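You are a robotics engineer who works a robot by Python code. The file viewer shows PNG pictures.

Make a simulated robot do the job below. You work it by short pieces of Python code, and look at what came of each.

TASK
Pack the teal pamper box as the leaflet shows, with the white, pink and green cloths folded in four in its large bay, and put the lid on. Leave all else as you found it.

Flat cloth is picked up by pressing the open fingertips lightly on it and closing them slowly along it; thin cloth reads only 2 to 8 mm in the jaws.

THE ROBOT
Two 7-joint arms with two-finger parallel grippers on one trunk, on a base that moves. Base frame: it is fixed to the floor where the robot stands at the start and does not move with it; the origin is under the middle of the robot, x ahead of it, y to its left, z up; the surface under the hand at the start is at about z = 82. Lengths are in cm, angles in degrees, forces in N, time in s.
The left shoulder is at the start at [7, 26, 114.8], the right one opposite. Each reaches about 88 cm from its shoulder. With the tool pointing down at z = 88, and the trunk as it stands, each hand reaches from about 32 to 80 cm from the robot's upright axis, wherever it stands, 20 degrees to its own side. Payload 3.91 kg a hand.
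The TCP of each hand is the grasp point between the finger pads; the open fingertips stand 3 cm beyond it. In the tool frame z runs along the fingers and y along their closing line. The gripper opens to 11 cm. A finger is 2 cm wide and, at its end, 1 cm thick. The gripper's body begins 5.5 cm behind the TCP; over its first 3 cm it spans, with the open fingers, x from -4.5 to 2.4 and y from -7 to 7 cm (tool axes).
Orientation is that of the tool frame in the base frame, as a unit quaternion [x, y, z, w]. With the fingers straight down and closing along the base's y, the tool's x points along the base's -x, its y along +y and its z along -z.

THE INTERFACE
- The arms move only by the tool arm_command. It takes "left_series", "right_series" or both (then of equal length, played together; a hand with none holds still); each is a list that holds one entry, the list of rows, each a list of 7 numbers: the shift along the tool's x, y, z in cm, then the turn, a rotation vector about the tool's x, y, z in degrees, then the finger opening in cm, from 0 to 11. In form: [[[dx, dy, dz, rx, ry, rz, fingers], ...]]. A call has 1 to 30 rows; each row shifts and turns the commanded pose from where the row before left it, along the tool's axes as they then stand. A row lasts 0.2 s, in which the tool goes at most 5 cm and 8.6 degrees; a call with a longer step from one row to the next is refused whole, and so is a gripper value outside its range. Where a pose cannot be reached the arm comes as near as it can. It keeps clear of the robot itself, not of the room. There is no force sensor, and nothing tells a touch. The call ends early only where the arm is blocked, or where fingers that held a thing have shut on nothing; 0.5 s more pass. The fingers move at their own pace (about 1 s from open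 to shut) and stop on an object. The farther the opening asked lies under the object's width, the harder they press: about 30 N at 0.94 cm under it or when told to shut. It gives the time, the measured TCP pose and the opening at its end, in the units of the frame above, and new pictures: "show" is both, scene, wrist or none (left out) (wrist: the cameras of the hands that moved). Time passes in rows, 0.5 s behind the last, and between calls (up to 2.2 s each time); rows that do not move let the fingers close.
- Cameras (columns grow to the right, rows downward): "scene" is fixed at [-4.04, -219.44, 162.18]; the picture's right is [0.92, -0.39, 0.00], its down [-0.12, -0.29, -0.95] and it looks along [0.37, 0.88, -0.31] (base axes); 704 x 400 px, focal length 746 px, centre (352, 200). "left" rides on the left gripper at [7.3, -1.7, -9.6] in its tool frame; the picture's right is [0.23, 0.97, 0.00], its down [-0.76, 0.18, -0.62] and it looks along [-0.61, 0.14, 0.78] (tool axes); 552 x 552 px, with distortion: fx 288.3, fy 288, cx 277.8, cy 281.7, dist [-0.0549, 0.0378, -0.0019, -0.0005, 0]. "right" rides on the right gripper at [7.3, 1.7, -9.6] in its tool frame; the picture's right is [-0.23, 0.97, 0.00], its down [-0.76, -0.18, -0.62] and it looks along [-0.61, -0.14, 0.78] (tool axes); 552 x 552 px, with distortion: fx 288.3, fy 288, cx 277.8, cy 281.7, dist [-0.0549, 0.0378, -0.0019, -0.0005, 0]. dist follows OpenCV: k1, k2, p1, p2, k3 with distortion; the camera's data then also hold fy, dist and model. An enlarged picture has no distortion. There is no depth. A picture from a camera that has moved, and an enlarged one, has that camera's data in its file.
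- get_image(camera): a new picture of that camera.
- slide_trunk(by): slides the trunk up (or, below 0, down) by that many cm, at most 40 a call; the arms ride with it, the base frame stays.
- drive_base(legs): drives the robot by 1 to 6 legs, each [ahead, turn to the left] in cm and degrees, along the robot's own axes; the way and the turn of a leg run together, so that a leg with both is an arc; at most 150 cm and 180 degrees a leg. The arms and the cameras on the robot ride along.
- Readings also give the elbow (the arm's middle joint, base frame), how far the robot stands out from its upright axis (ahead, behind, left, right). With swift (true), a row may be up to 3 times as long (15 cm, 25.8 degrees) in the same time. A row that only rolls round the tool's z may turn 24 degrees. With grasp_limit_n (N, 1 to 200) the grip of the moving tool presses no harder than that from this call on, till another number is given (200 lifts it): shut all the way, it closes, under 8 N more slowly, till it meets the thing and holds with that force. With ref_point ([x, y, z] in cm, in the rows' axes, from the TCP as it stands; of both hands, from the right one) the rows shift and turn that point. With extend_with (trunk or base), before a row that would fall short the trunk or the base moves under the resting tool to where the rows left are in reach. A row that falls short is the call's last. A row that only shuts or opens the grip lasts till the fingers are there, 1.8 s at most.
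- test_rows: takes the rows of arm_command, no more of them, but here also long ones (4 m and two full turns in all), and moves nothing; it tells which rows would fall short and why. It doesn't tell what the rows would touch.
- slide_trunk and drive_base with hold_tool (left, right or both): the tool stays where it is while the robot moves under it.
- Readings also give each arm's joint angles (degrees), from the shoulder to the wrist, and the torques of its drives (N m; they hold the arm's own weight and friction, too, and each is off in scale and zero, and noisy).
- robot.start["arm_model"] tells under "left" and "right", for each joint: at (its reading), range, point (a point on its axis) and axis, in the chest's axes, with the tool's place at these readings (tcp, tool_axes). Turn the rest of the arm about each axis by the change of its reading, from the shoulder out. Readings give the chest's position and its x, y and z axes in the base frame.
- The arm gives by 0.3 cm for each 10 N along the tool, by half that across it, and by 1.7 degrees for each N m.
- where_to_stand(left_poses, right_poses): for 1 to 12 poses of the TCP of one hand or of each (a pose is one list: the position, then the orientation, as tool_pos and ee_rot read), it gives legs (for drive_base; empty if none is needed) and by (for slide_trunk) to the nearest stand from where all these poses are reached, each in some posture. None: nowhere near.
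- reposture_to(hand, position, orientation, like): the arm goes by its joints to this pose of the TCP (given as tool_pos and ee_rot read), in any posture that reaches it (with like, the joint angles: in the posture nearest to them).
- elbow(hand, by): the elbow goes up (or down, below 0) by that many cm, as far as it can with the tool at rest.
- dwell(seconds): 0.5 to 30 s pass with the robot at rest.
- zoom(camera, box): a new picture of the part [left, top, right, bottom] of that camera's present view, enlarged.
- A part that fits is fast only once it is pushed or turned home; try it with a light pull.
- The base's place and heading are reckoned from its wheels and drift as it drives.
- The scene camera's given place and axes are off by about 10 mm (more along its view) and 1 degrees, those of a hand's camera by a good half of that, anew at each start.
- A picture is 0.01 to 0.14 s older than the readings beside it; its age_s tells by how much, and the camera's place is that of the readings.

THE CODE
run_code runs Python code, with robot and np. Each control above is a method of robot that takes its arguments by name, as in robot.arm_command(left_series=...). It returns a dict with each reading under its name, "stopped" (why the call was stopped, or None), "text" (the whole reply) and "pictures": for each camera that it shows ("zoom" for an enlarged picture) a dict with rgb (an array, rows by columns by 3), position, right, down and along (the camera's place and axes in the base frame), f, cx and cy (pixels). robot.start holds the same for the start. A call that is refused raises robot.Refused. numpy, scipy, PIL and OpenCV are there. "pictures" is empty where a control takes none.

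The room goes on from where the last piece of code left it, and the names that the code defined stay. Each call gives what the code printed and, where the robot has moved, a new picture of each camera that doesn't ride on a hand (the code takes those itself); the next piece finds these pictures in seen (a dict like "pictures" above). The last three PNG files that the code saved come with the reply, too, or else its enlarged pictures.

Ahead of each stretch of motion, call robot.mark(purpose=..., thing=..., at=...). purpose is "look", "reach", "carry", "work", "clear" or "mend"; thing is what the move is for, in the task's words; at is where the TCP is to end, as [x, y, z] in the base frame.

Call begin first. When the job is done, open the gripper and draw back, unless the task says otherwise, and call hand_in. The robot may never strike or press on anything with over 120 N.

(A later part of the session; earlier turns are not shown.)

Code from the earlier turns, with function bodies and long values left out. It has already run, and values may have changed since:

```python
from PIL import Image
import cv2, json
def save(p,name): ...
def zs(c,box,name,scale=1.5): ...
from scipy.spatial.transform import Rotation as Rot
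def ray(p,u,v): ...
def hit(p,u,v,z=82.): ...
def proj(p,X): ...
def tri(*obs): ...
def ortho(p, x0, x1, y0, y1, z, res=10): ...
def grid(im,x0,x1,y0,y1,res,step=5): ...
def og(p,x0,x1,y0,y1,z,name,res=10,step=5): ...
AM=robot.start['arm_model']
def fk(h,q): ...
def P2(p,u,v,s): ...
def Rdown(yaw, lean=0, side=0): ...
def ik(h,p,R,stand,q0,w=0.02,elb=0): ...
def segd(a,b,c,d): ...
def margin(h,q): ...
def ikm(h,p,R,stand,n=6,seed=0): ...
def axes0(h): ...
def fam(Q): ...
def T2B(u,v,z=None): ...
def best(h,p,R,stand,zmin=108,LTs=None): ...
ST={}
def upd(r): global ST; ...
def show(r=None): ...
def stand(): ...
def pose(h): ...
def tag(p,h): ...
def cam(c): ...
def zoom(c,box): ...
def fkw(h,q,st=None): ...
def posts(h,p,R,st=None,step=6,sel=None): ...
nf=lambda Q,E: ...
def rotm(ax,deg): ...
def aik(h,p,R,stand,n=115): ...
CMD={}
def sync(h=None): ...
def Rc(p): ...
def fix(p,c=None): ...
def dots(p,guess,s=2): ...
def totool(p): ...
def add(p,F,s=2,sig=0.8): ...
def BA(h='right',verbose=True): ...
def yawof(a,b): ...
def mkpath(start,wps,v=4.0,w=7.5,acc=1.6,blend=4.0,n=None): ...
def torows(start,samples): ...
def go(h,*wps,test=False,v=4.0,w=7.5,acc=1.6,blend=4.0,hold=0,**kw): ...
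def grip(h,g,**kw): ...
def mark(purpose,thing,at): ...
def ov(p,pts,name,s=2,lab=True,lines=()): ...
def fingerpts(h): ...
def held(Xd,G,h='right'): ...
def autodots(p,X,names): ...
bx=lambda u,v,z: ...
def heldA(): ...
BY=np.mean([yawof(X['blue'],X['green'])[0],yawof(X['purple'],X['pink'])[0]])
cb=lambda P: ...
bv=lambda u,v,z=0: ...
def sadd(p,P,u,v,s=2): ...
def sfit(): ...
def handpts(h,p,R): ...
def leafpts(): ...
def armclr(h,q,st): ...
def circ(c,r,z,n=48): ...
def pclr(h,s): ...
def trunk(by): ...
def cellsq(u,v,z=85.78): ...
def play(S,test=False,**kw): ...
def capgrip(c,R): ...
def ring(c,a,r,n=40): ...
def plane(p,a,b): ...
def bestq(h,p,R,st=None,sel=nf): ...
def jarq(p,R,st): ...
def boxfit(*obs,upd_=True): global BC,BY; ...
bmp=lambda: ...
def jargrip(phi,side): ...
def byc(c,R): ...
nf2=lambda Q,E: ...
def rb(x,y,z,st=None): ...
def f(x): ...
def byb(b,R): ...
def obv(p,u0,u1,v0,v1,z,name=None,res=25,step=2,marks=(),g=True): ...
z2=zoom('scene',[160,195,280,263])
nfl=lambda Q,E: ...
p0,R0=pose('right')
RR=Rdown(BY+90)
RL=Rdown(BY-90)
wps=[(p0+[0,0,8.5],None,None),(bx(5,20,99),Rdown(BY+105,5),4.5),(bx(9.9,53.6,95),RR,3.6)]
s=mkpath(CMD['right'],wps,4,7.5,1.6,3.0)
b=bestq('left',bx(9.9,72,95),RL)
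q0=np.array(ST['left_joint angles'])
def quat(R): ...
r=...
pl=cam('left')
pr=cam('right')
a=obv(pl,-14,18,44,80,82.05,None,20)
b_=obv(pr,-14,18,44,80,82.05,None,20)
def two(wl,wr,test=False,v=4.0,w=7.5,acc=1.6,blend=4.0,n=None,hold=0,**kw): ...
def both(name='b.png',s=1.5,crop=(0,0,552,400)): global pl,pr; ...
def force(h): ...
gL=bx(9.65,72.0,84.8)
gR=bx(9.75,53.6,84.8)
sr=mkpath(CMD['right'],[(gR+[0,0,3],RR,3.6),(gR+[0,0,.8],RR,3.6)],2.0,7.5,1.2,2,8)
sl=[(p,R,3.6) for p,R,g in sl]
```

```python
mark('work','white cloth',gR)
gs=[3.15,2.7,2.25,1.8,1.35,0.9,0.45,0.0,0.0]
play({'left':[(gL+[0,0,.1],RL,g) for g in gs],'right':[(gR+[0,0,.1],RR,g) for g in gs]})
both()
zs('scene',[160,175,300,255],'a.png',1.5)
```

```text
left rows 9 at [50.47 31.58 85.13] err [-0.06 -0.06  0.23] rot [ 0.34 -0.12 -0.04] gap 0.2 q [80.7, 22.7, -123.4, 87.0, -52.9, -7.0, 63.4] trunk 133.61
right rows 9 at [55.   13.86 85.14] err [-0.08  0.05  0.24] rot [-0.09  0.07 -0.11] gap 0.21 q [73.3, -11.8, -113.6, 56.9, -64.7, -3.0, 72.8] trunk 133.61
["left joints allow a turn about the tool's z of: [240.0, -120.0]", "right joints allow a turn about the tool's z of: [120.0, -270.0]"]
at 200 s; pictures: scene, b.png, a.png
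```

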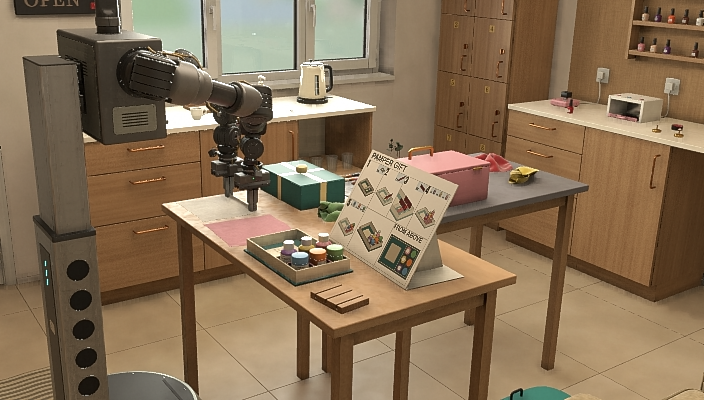

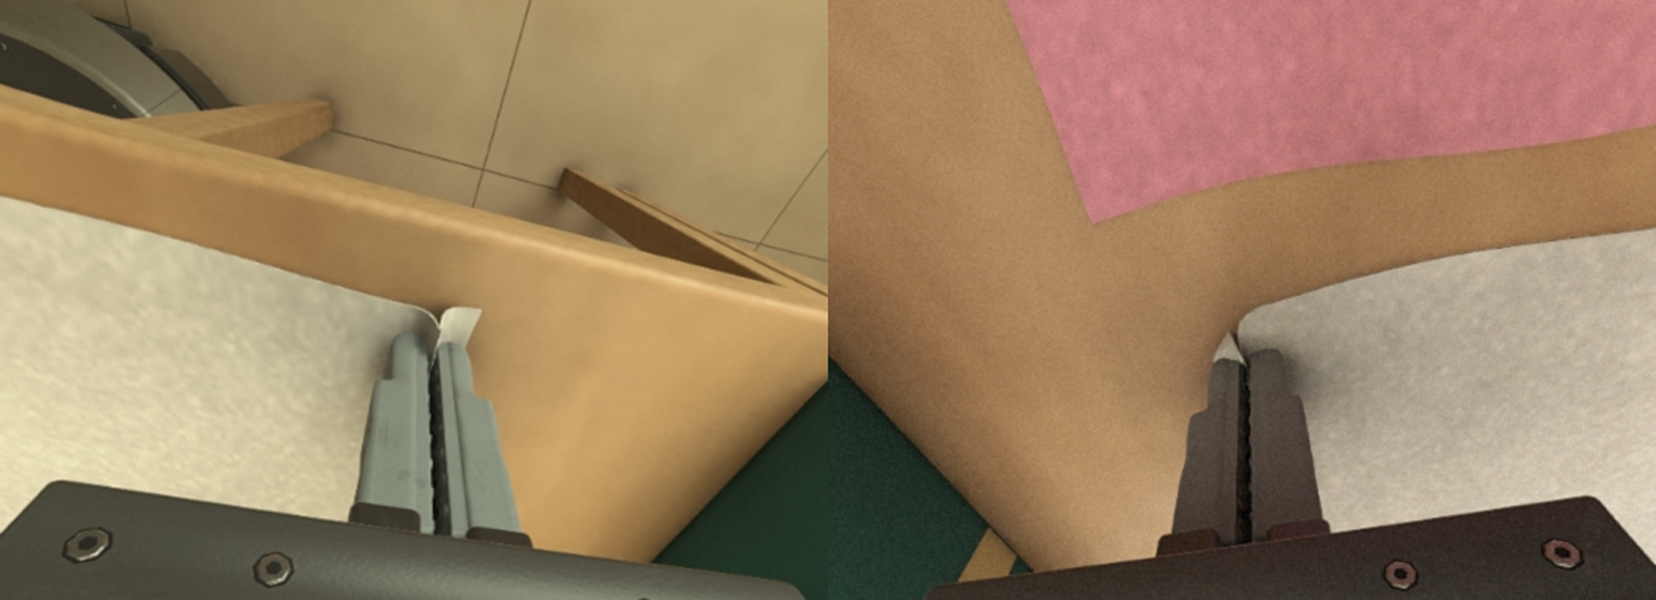

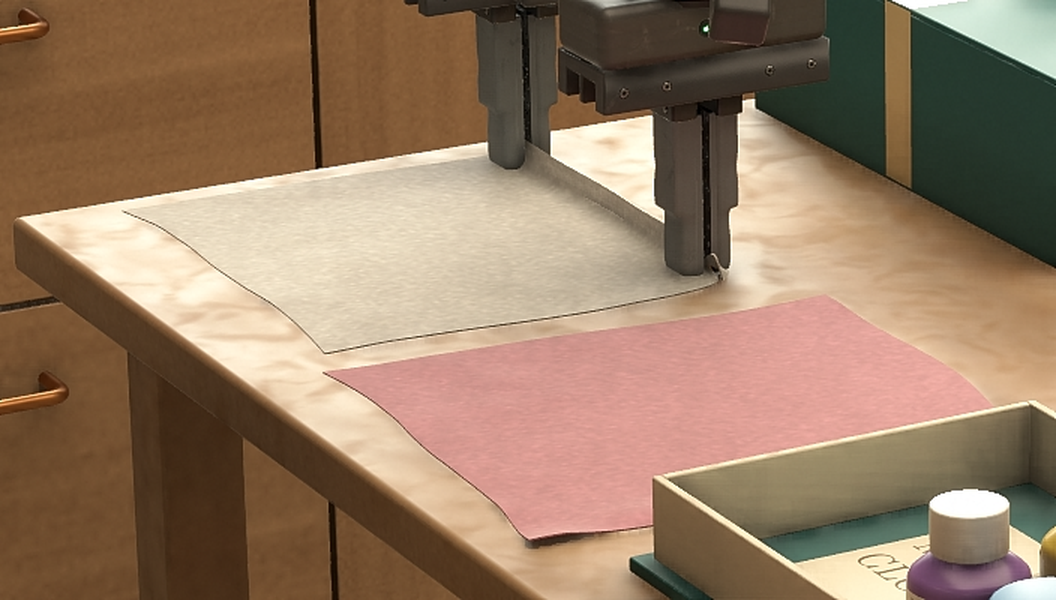

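```python
show(); print({h:(cb(CMD[h][0]).round(2),CMD[h][2]) for h in CMD})
z1=zoom('scene',[160,175,300,255])
a=obv(z1,-16,16,20,80,82.1,'a.png',20)
print(cb(hit(fix(z2),129/2,106/2,82.1)),cb(hit(fix(z2),443/2,330/2,82.1)),cb(hit(fix(z2),1203/2,196/2,82.1)))
print(cb(hit(fix(z1),123/1.5,211/1.5,82.1)),cb(hit(fix(z1),325/1.5,353/1.5,82.1)))
```

```text
t 200.4; stopped None; left_tool_pos [50.47, 31.58, 85.13]; left_finger_gap 0.2; left_joint angles [80.7, 22.7, -123.4, 87.0, -52.9, -7.0, 63.4]; right_tool_pos [55.0, 13.86, 85.14]; right_finger_gap 0.21; right_joint angles [73.3, -11.8, -113.6, 56.9, -64.7, -3.0, 72.8]; right_elbow [51.8, -6.8, 122.0]; robot x, y, heading [7.63, -2.84, 15.3]; chest position [7.46, -2.88, 133.61]; 
{'left': (array([ 9.65, 72.  , 84.9 ]), 0.0), 'right': (array([ 9.75, 53.6 , 84.9 ]), 0.0)}
[-10.22  72.99  82.1 ] [-10.62  50.34  82.1 ] [12.5 49.9 82.1]
[-8.42 72.97 82.1 ] [-8.84 50.35 82.1 ]
at 200 s; pictures: a.png
```

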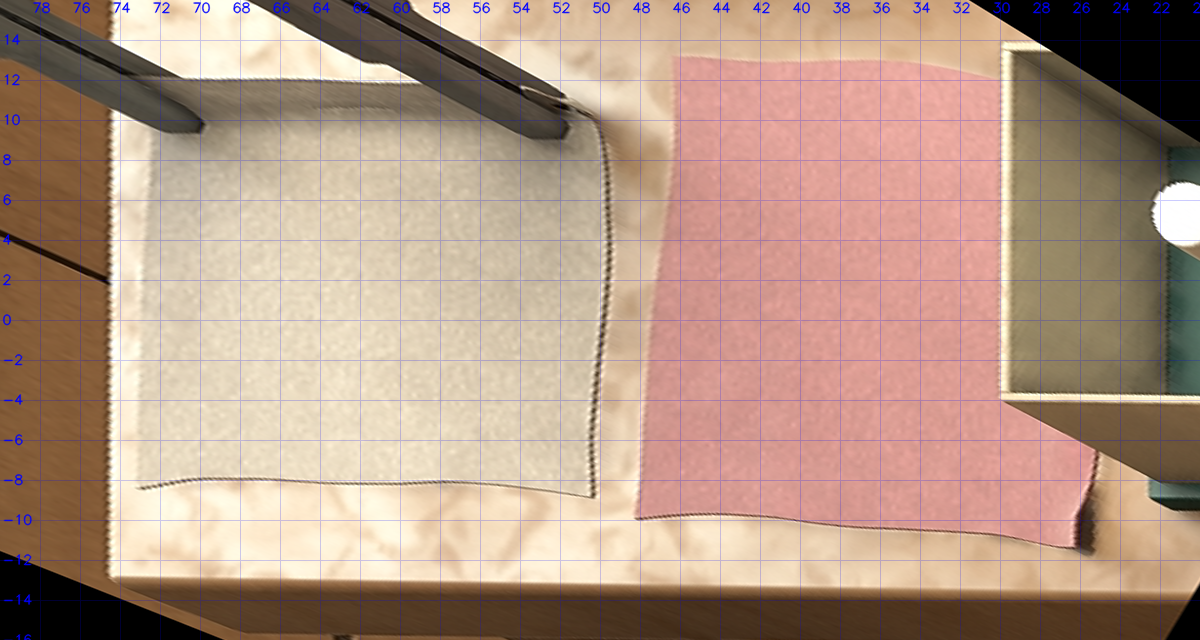

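```python
from scipy.interpolate import CubicSpline
def tiltR(R,axis,deg): return Rot.from_rotvec(np.radians(deg)*np.array(axis)).as_matrix()@R
def foldarc(tip0,tip1,R0,tilt,H,N=14,g=0.):
    """fingertip goes on a low arc from tip0 to tip1; the hand leans ahead of it by tilt at the end"""
    d=np.array(tip1)-tip0; dh=d*[1,1,0]; ax=np.cross([0,0,1.],dh/np.linalg.norm(dh)); out=[]
    for k in range(1,N+1):
        t=k/N; s=0.35*t+0.65*(3*t*t-2*t**3); a=np.pi*s
        f=0.55*(1-np.cos(a))/2+0.45*s
        tip=tip0+d*f+[0,0,H*np.sin(a)]; R=tiltR(R0,ax,tilt*s)
        out.append((tip-3*R[:,2],R,g))
    return out
sl=foldarc(bx(9.65,72,82.1),bx(-4.0,72.1,83.3),RL,40,5.0); sr=foldarc(bx(9.75,53.6,82.1),bx(-4.1,53.9,83.3),RR,40,5.0)
print([cb(p+3*R[:,2]).round(1)[[0,2]].tolist() for p,R,g in sl], cb(sl[-1][0]), handpts('left',*sl[-1][:2])[:,2].min())
play({'left':list(sl),'right':list(sr)},True)
```

```text
[[9.4, 82.7], [9.0, 83.5], [8.3, 84.5], [7.3, 85.6], [6.0, 86.6], [4.5, 87.3], [2.8, 87.7], [1.2, 87.6], [-0.4, 87.2], [-1.7, 86.4], [-2.6, 85.5], [-3.3, 84.6], [-3.8, 83.8], [-4.0, 83.3]] [-5.93 72.11 85.6 ] 85.30068378224875
14 left hand would fall short: row 11, 12, 13, 14 (row 11: the arm would meet the other arm; short by 0.4 cm and 1.0 degrees; another posture of the arm reaches the last pose; with extend_with the robot looks for a place from which the rows are in reach)
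right hand would fall short: row 11, 12, 13, 14 (row 11: joint 2, 5 at its end (1 is at the shoulder); short by 1.6 cm and 3.0 degrees; another posture of the arm reaches the last pose; with extend_with the robot looks for a place from which the rows are in reach)
at 200 s; pictures: scene
```

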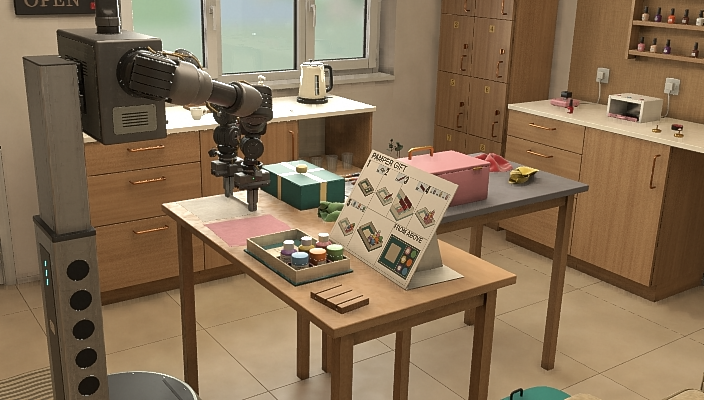

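```python
for tl in (32,26,20,14):
    sl=foldarc(bx(9.65,72,82.1),bx(-4.0,72.1,83.3),RL,tl,5.0); sr=foldarc(bx(9.75,53.6,82.1),bx(-4.1,53.9,83.3),RR,tl,5.0)
    print(tl,bestq('right',*sr[-1][:2]),bestq('left',*sl[-1][:2])); play({'left':list(sl),'right':list(sr)},True)
print(AM['right']['range'])
```

```text
32 (14, array([  32.,    5.,  -93.,  104.,   -1., -100.,    4.]), array([ 40., -21., 101.])) (17, array([ 12.,  40., -80., 126.,  63., -75., -72.]), array([  8.,  47., 103.]))
14 right hand would fall short: row 13 (row 13: joint 2, 5 at its end (1 is at the shoulder); short by 1.0 cm and 2.0 degrees; another posture of the arm reaches the last pose; with extend_with the robot looks for a place from which the rows are in reach)
26 (14, array([  28.,    5.,  -87.,  104.,   11., -100.,  -13.]), array([ 38., -22., 100.])) (17, array([  67.,   31., -123.,  126.,  -61.,  -68.,   88.]), array([ 32.,  49., 119.]))
14 every row is in reach
20 (12, array([  28.,    3.,  -89.,  102.,   40., -103.,  -39.]), array([ 38., -20., 100.])) (18, array([  72.,   30., -126.,  125.,  -58.,  -58.,   87.]), array([ 34.,  49., 121.]))
14 every row is in reach
14 (8, array([  72.,  -14., -118.,   96.,  -75.,  -32.,  114.]), array([ 51.,  -6., 121.])) (20, array([  75.,   30., -126.,  123.,  -57.,  -48.,   85.]), array([ 34.,  49., 123.]))
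14 every row is in reach
[[-66.0, 170.0], [-23.0, 147.0], [-147.0, 147.0], [2.0, 144.0], [-84.0, 84.0], [-115.0, 115.0], [-172.0, 172.0]]
at 200 s; pictures: scene
```

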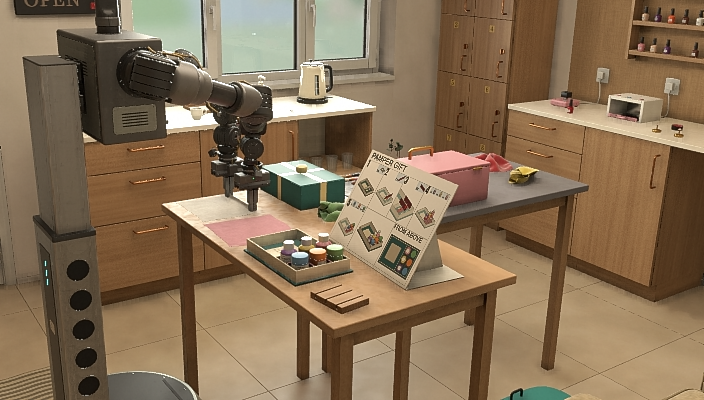

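```python
tl=24
sl=foldarc(bx(9.65,72,82.1),bx(-4.0,72.1,83.3),RL,tl,5.0); sr=foldarc(bx(9.75,53.6,82.1),bx(-4.1,53.9,83.3),RR,tl,5.0)
play({'left':list(sl),'right':list(sr)},True)
mark('work','white cloth',sr[-1][0])
play({'left':list(sl),'right':list(sr)})
both(crop=(0,0,552,400))
z1=zs('scene',[160,175,300,255],'a.png',1.5)
```

```text
14 every row is in reach
left rows 14 at [36.04 28.24 86.09] err [-0.04  0.1   0.05] rot [ 0.08  0.27 -0.04] gap 0.2 q [68.9, 30.4, -123.9, 126.0, -61.5, -64.1, 89.3] trunk 133.61
right rows 14 at [40.32 10.56 85.99] err [-0.06  0.08 -0.05] rot [-0.03  0.12 -0.14] gap 0.2 q [71.7, -20.7, -125.2, 97.2, -79.4, -40.1, 127.9] trunk 133.61
["left joints allow a turn about the tool's z of: [260.0, -80.0]", "right joints allow a turn about the tool's z of: [40.0, -300.0]"]
at 204 s; pictures: scene, b.png, a.png
```

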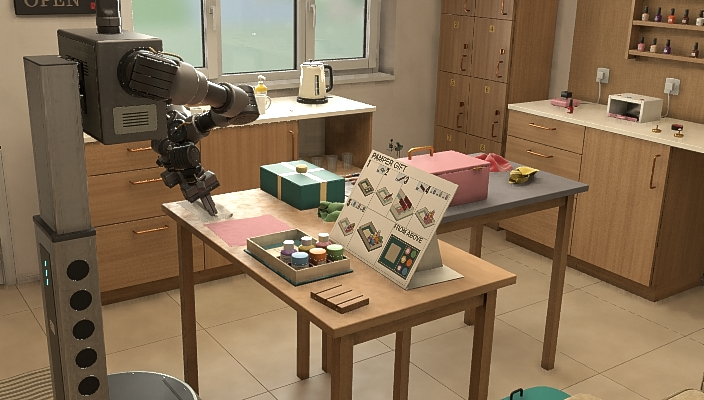

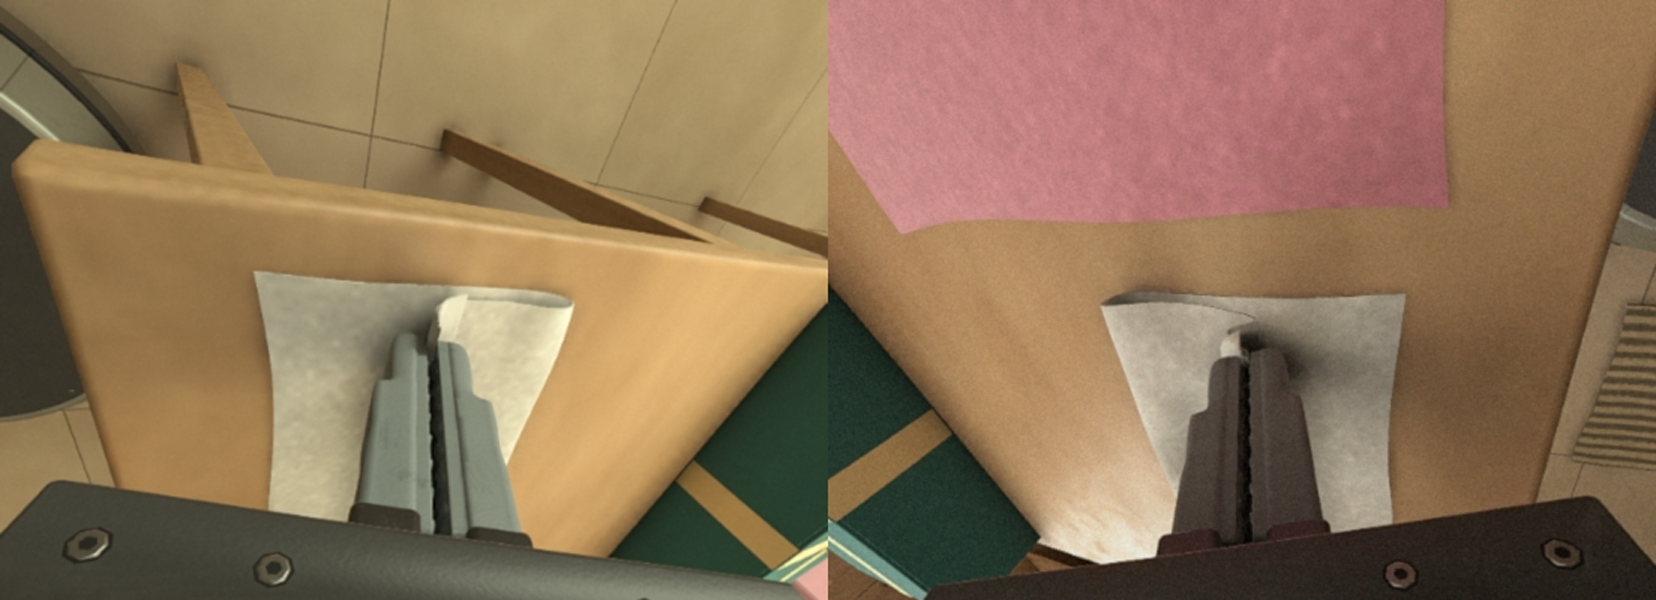

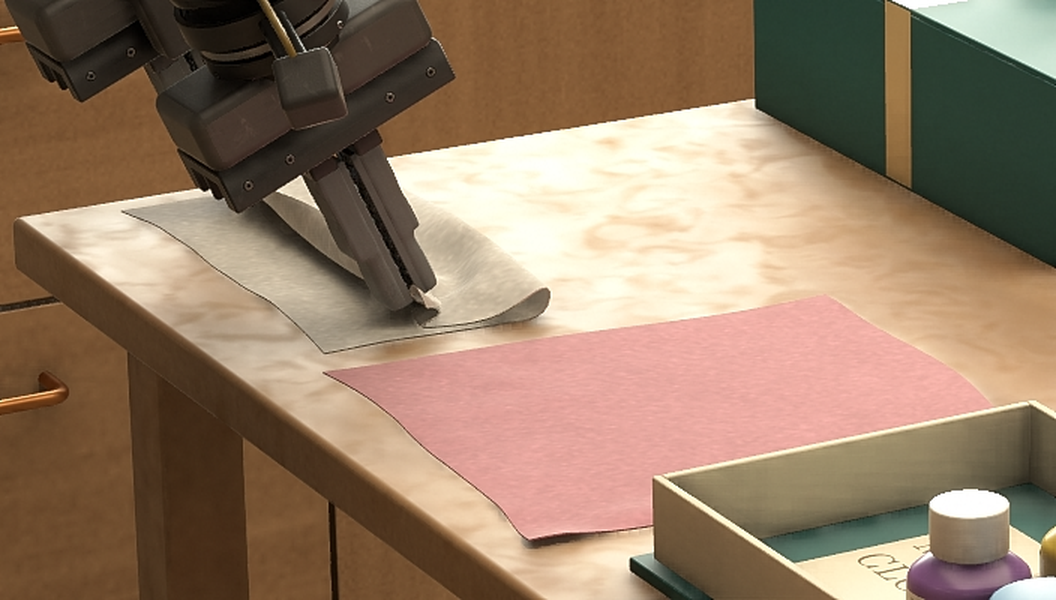

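```python
nf3=lambda Q,E:(Q[:,1]<90)&(Q[:,2]<0)&(E[:,2]>110)
def mg(h,p,R,st=None,sel=nf3):
    b=bestq(h,p,R,st,sel); return b[0] if b else None
st=stand()
for cz in (133.6,138,142):
    s_=(st[0],st[1],st[2],cz); print('trunk',cz)
    for v in (54,57,60):
        print(' R pick v',v,{(y,l):mg('right',bx(-3,v,85.3),Rdown(BY+y,l),s_) for y,l in ((0,0),(0,15),(45,0),(90,0),(90,15),(90,30),(135,0),(180,0),(180,-15))})
    print(' R bay',{(y,l):mg('right',bx(0,13.85,86),Rdown(BY+y,l),s_) for y,l in ((0,0),(0,15),(45,0),(90,0),(90,15),(180,0),(180,-15))})
    for y in (0,-180):
        print(' L fold2 yaw',y,mg('left',bx(-3,71.8,85.1),Rdown(BY+y),s_),mg('left',bx(-3,63,91),Rdown(BY+y),s_),[mg('left',bx(-3,54.5,86),tiltR(Rdown(BY+y),bv(1,0,0),t),s_) for t in (0,15,25)])
        print(' R fold2 yaw',-y,mg('right',bx(-2,28,85.1),Rdown(BY-y),s_),mg('right',bx(-2,37,91),Rdown(BY-y),s_),[mg('right',bx(-2,45.5,86),tiltR(Rdown(BY-y),bv(-1,0,0),t),s_) for t in (0,15,25)])
```

```text
trunk 133.6
 R pick v 54 {(0, 0): 7, (0, 15): 10, (45, 0): 14, (90, 0): 14, (90, 15): 26, (90, 30): 37, (135, 0): 14, (180, 0): 13, (180, -15): 9}
 R pick v 57 {(0, 0): 5, (0, 15): 7, (45, 0): 10, (90, 0): 10, (90, 15): 22, (90, 30): 33, (135, 0): 10, (180, 0): 10, (180, -15): 7}
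 R pick v 60 {(0, 0): 1, (0, 15): 3, (45, 0): 6, (90, 0): 6, (90, 15): 18, (90, 30): 29, (135, 0): 6, (180, 0): 6, (180, -15): 4}
 R bay {(0, 0): 27, (0, 15): 27, (45, 0): 28, (90, 0): 28, (90, 15): 36, (180, 0): 28, (180, -15): 27}
 L fold2 yaw 0 8 2 [7, 8, 4]
 R fold2 yaw 0 6 6 [8, 8, 4]
 L fold2 yaw -180 24 18 [23, 11, 4]
 R fold2 yaw 180 24 22 [23, 12, 4]
trunk 138
 R pick v 54 {(0, 0): 5, (0, 15): 7, (45, 0): 14, (90, 0): 14, (90, 15): 26, (90, 30): 37, (135, 0): 14, (180, 0): 14, (180, -15): 12}
 R pick v 57 {(0, 0): 4, (0, 15): 4, (45, 0): 11, (90, 0): 11, (90, 15): 23, (90, 30): 33, (135, 0): 11, (180, 0): 11, (180, -15): 9}
 R pick v 60 {(0, 0): 6, (0, 15): 4, (45, 0): 7, (90, 0): 7, (90, 15): 19, (90, 30): 28, (135, 0): 7, (180, 0): 7, (180, -15): 7}
 R bay {(0, 0): 30, (0, 15): 35, (45, 0): 32, (90, 0): 30, (90, 15): 38, (180, 0): 30, (180, -15): 35}
 L fold2 yaw 0 16 0 [3, 6, 2]
 R fold2 yaw 0 14 2 [4, 6, 2]
 L fold2 yaw -180 28 22 [24, 12, 4]
 R fold2 yaw 180 28 24 [24, 11, 4]
trunk 142
 R pick v 54 {(0, 0): 10, (0, 15): 17, (45, 0): 15, (90, 0): 15, (90, 15): 27, (90, 30): 36, (135, 0): 15, (180, 0): 15, (180, -15): 16}
 R pick v 57 {(0, 0): 11, (0, 15): 17, (45, 0): 11, (90, 0): 11, (90, 15): 23, (90, 30): 32, (135, 0): 11, (180, 0): 11, (180, -15): 17}
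 R pick v 60 {(0, 0): 7, (0, 15): 13, (45, 0): 7, (90, 0): 7, (90, 15): 18, (90, 30): 27, (135, 0): 7, (180, 0): 7, (180, -15): 13}
 R bay {(0, 0): 34, (0, 15): 42, (45, 0): 35, (90, 0): 34, (90, 15): 43, (180, 0): 34, (180, -15): 42}
 L fold2 yaw 0 23 3 [9, 3, None]
 R fold2 yaw 0 21 2 [8, 3, None]
 L fold2 yaw -180 30 25 [25, 12, 4]
 R fold2 yaw 180 30 23 [24, 12, 4]
at 204 s; pictures: none, as the robot has not moved
```

```python
def tipw(u,v,z,R,g): return (bx(u,v,z)-3*R[:,2],R,g)
RLt=CMD['left'][1]; RRt=CMD['right'][1]; RB=Rdown(BY+180)
axm=-bv(0,1,0)*1.0
def rel(v,R,Rv):
    ax=np.cross([0,0,1.],bv(-1,0,0))
    return [tipw(-4.1,v,83.6,R,1.6),tipw(-4.1,v,83.9,R,3.2),tipw(-4.2,v,84.15,R,4.4),tipw(-4.6,v,84.5,tiltR(Rv,ax,22),4.4),tipw(-5.4,v,85.3,tiltR(Rv,ax,18),4.4),tipw(-6.3,v,86.6,tiltR(Rv,ax,13),4.4)]
sl=rel(72.1,RLt,RL); sr=rel(53.9,RRt,RR)
wl=[(bx(-6.5,72,93),Rdown(BY-110,0),4.2),(bx(-3,71.5,94),RB,4.0)]
wr=[(bx(-6.5,51,93),Rdown(BY+100,5),4.4),(bx(-2,33,98),Rdown(BY+150,0),5.5)]
N=max(len(mkpath(sl[-1],wl,4,9,3)),len(mkpath(sr[-1],wr,4,9,3)))+2
sl+=mkpath(sl[-1],wl,4,8,3,3,N); sr+=mkpath(sr[-1],wr,4,8,3,3,N)
play({'left':list(sl),'right':list(sr)},True)
```

```text
20 every row is in reach
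at 204 s; pictures: scene
```

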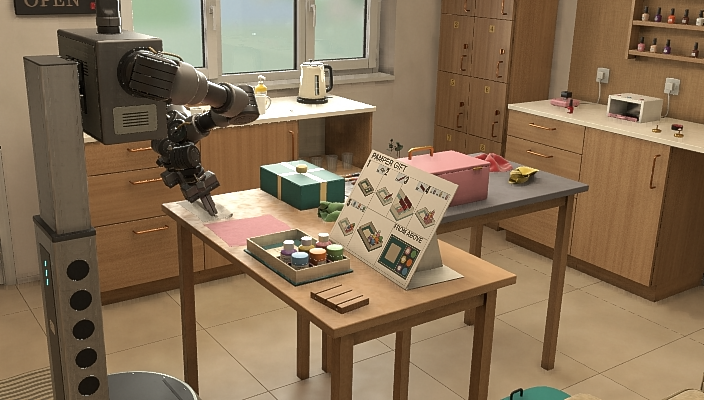

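```python
mark('clear','white cloth',sl[-1][0])
play({'left':list(sl),'right':list(sr)})
both(crop=(0,0,552,400))
z1=zs('scene',[160,175,300,255],'a.png',1.5)
obv(pl,-14,8,48,78,82.25,'c.png',35)
```

```text
left rows 20 at [38.34 28.09 94.04] err [-0.04 -0.    0.04] rot [ 0.54  0.3  -0.23] gap 4.15 q [86.1, 30.4, -117.1, 124.7, -67.9, -18.8, 0.0] trunk 133.59
right rows 20 at [48.55 -9.03 97.94] err [-0.12 -0.01 -0.06] rot [ 0.13  0.1  -0.45] gap 5.37 q [94.1, 21.4, -119.2, 127.4, -65.0, -13.2, 43.7] trunk 133.59
["left joints allow a turn about the tool's z of: [170.0, -170.0]", "right joints allow a turn about the tool's z of: [130.0, -210.0]"]
at 209 s; pictures: scene, b.png, a.png, c.png
```

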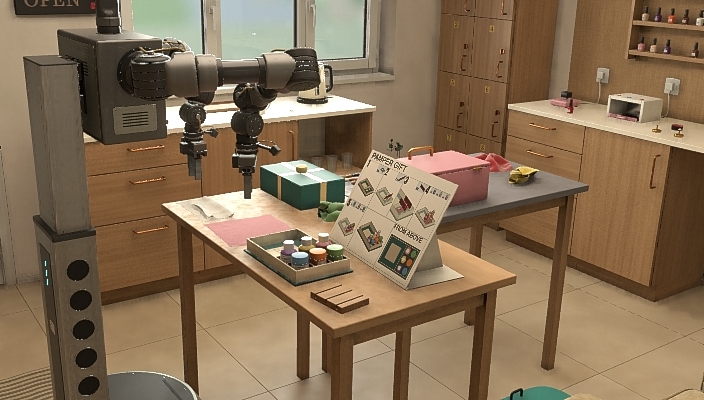

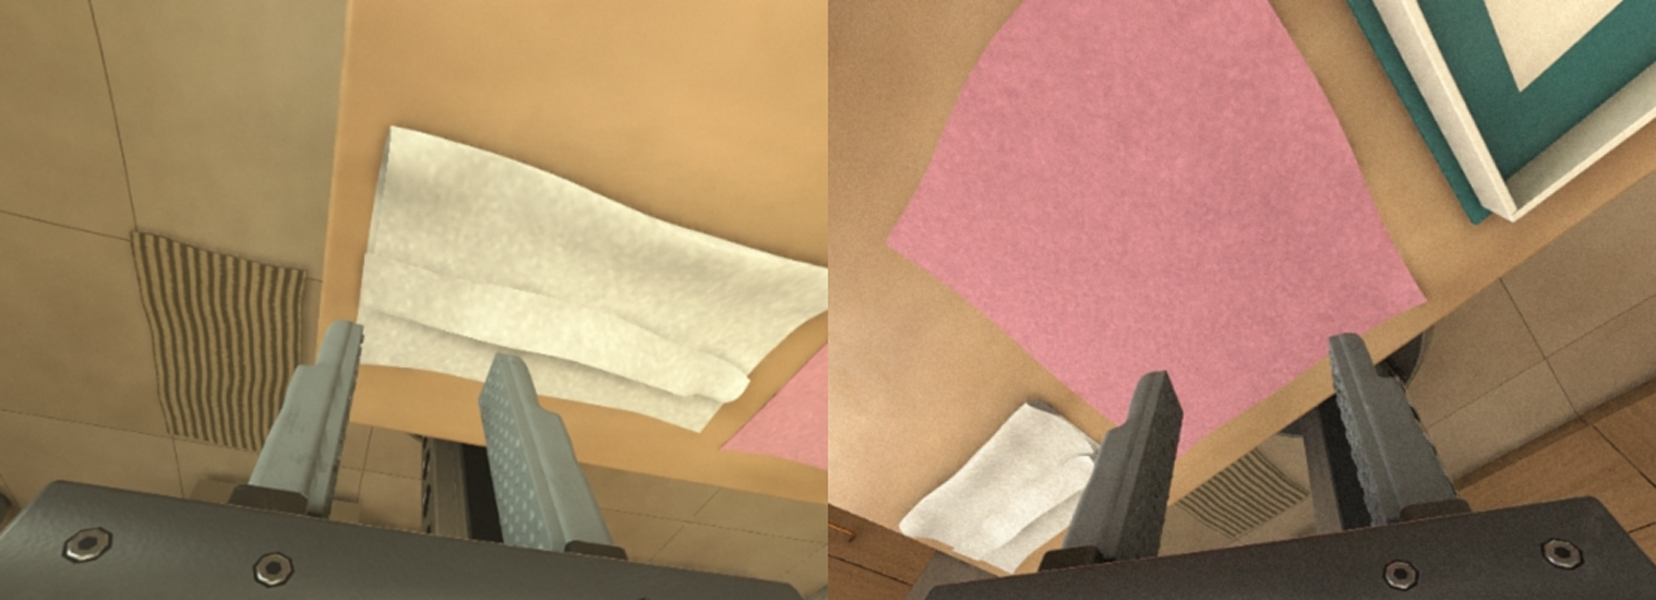

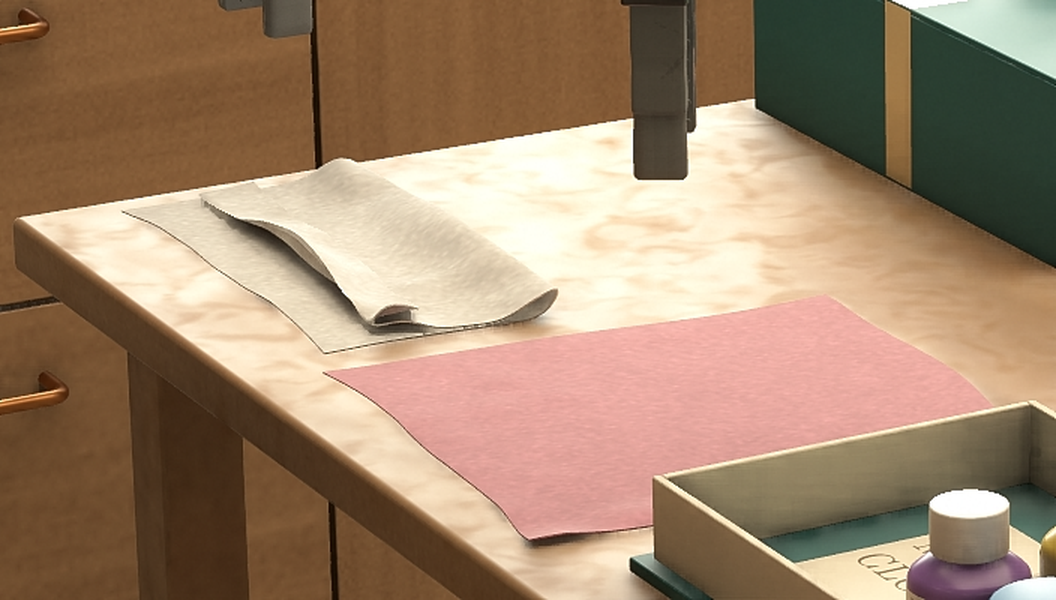

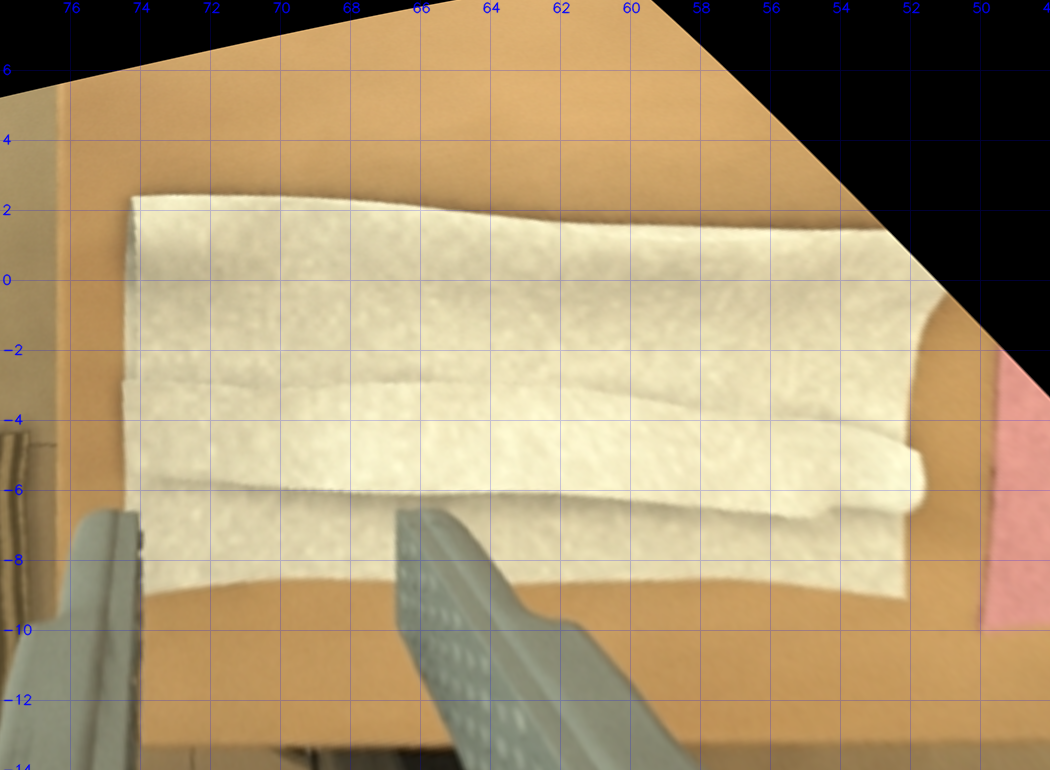

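```python
za=zs('left',[220,150,350,280],'a.png',1.6)
zb=zs('left',[400,190,530,320],'b.png',1.6)
zc=zs('scene',[180,192,240,226],'c.png',2)
```

```text
at 209 s; pictures: a.png, b.png, c.png
```

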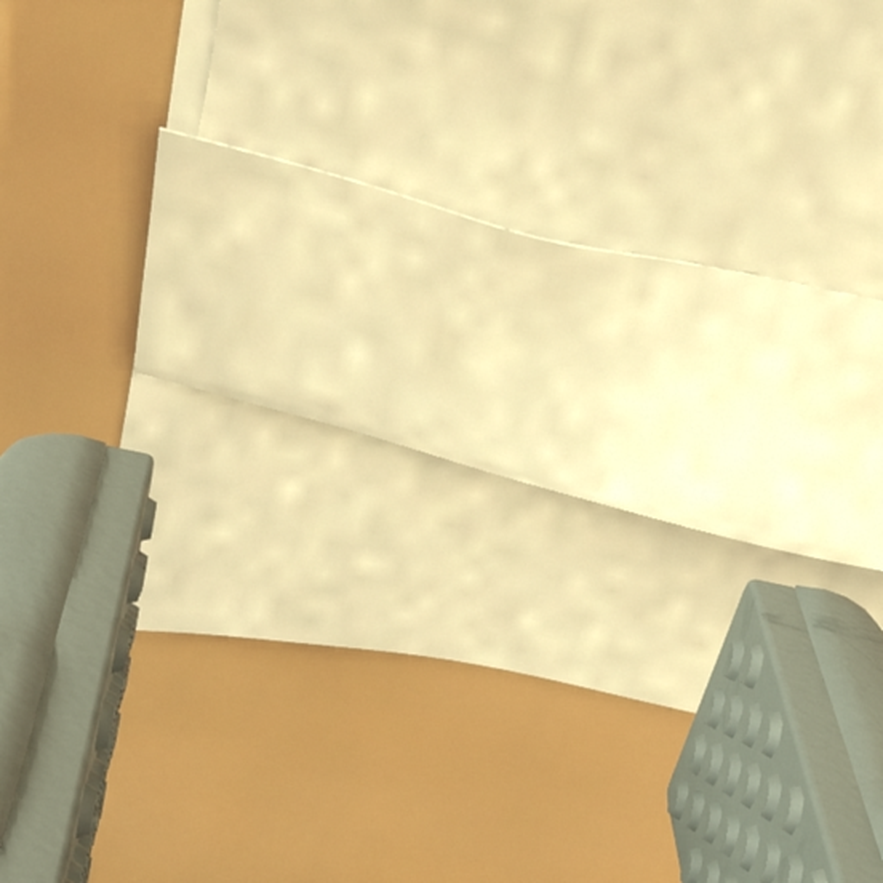

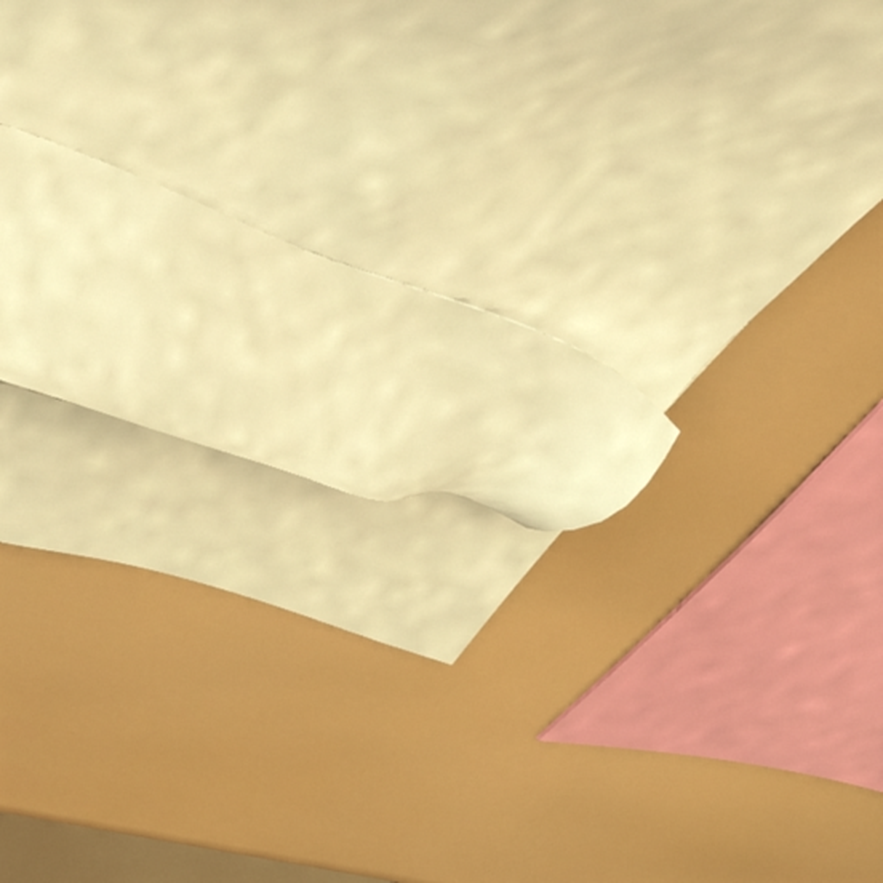

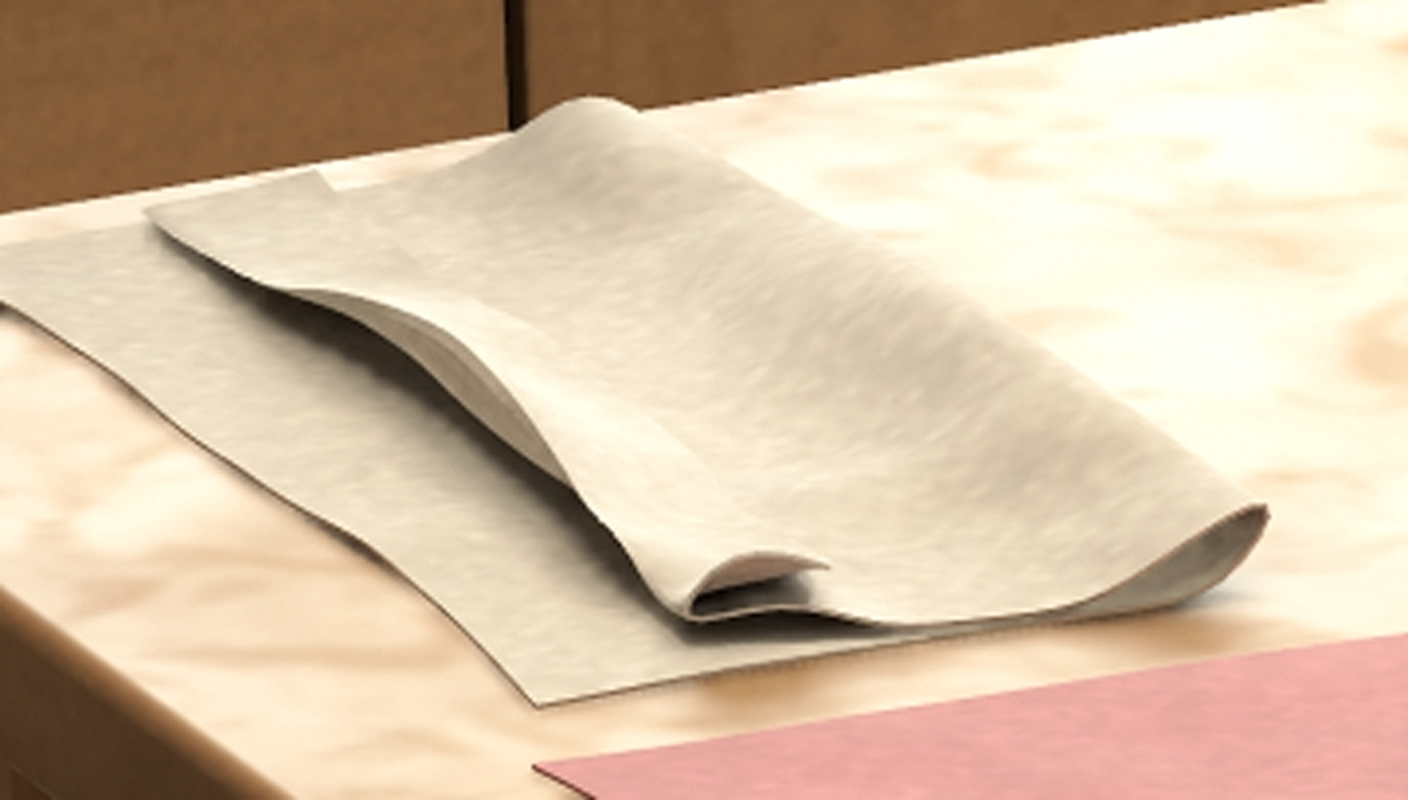

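```python
zd=zs('right',[30,255,200,395],'a.png',2)
print(zd['rgb'].shape)
L=lambda z,u,v,s:P2(fix(z),u,v,s)
# local correction of the scene view by the flat near corners
for nm,o1,o2 in (('NR',L(zb,453,663,1.6),L(zc,540,707,2)),('hemR',L(zb,680,432,1.6),L(zc,830,567,2)),('hemL',L(za,160,128,1.6),L(zc,320,172,2)),('hingeL',L(za,134,372,1.6),L(zc,146,210,2))):
    X,e=tri(o1,o2); print(nm,cb(X).round(2),e)
print(cb(hit(*L(zb,453,663,1.6),82.1)))
```

```text
(552, 552, 3)
NR [-8.87 51.47 81.81] [0.51, 0.51]
hemR [-4.26 52.02 82.79] [0.51, 0.51]
hemL [-2.16 74.13 82.38] [0.71, 0.71]
hingeL [-4.92 74.03 82.32] [0.69, 0.69]
[-9.18 51.93 82.1 ]
at 209 s; pictures: a.png
```

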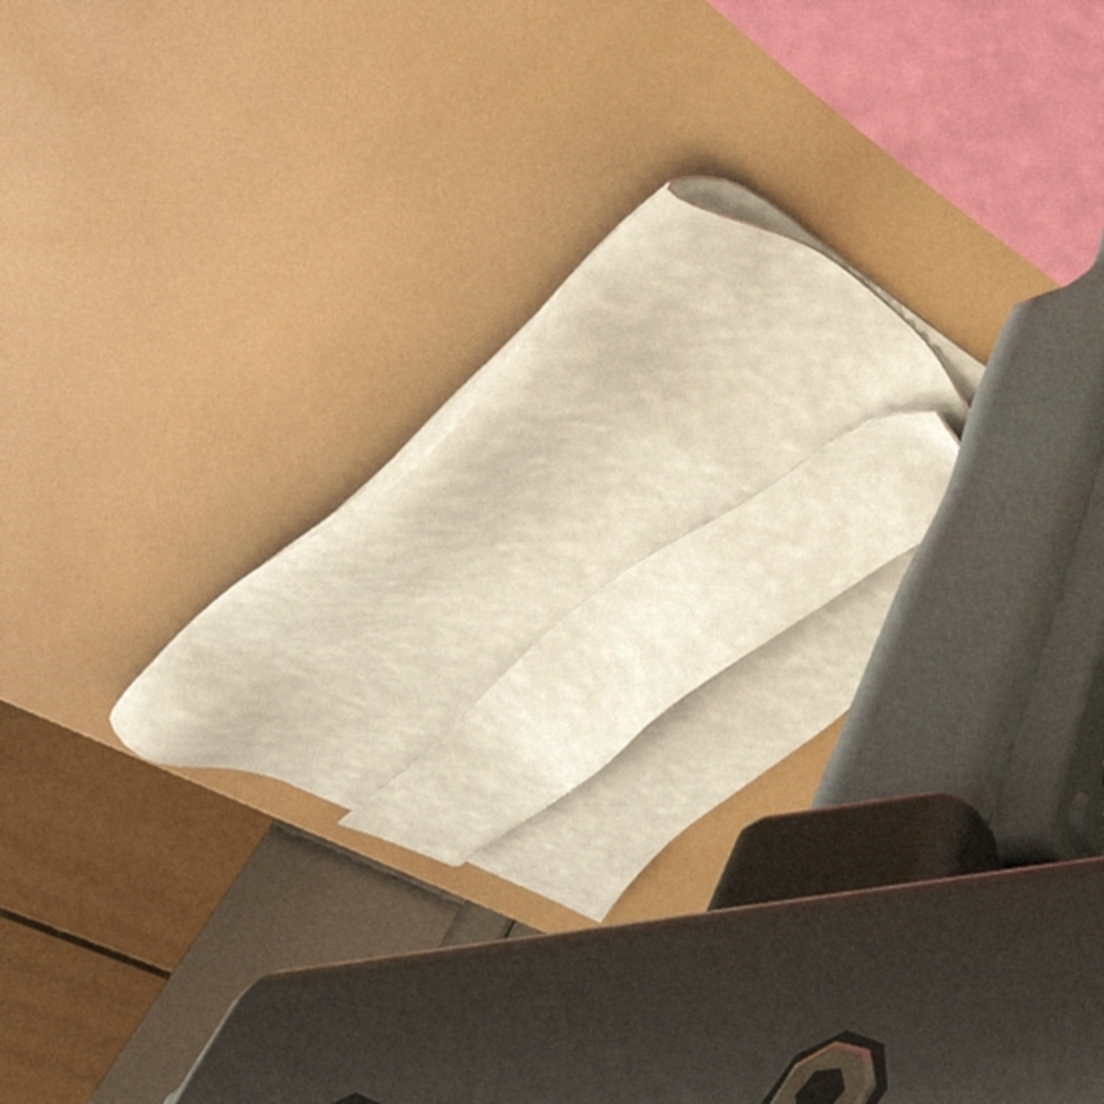

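```python
for nm,o1,o2 in (('hemR',L(zb,680,432,1.6),L(zd,933,412,2)),('hemL',L(za,160,128,1.6),L(zd,339,824,2)),('hingeL',L(za,134,372,1.6),L(zd,460,865,2))):
    X,e=tri(o1,o2); print(nm,cb(X).round(2),e)
print(cb(hit(*L(zd,600,921,2),82.1)))
for v in (53,55,57):
  for t in (0,-15,-25): print(v,t,mg('right',*tipw(-3,v,82.3,tiltR(RR,np.cross([0,0,1.],bv(-1,0,0)),t),0)[:2]),mg('left',*tipw(-3,125-v,82.3,tiltR(RL,np.cross([0,0,1.],bv(-1,0,0)),t),0)[:2]))
print([mg('left',*tipw(-4,63,82.3,Rdown(BY+180,l),0)[:2]) for l in (0,10,20,30)])
```

```text
hemR [-4.51 52.47 82.97] [0.13, 0.13]
hemL [-2.7  74.46 82.4 ] [0.11, 0.11]
hingeL [-5.49 74.37 82.22] [0.14, 0.14]
[-8.91 74.25 82.1 ]
53 0 15 24
53 -15 15 23
53 -25 12 21
55 0 12 25
55 -15 12 24
55 -25 9 22
57 0 10 23
57 -15 9 23
57 -25 5 22
[23, 24, 24, 22]
at 209 s; pictures: none, as the robot has not moved
```

```python
G=5.0
def padw(u,v,z,R,g=G):   # u: where the far finger's pad stands
    return (bx(u-g/2,v,z+3),R,g)
sync(); 
eL=padw(-2.45,72,82.3,RL); eR=padw(-3.2,54.2,82.3,RR)
wl=[(eL[0]+[0,0,4],RL,G),eL]; wr=[(eR[0]+[0,0,4]+bv(0,-1,0),RR,G),(eR[0]+[0,0,2],RR,G),eR]
two(wl,wr,test=True,blend=2,acc=1.0)
mark('mend','white cloth',eR[0])
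two(wl,wr,blend=2,acc=1.0)
za=zs('left',[180,130,400,350],'a.png',1.6); zb=zs('right',[160,130,380,350],'b.png',1.6)
zc=zs('scene',[180,192,240,226],'c.png',1.5)
```

```text
17 every row is in reach
left rows 17 at [36.39 28.1  85.23] err [ 0.03 -0.   -0.07] rot [-0.3  -0.2  -0.04] gap 4.65 q [71.8, 32.2, -116.3, 115.7, -62.4, -29.1, 78.4] trunk 133.56
right rows 17 at [39.88 10.67 85.25] err [-0.07  0.02 -0.05] rot [-0.16 -0.02  0.12] gap 5.07 q [73.3, -11.8, -118.1, 91.1, -65.8, -16.8, 104.6] trunk 133.56
["left joints allow a turn about the tool's z of: [250.0, -90.0]", "right joints allow a turn about the tool's z of: [70.0, -290.0]"]
at 213 s; pictures: scene, a.png, b.png, c.png
```

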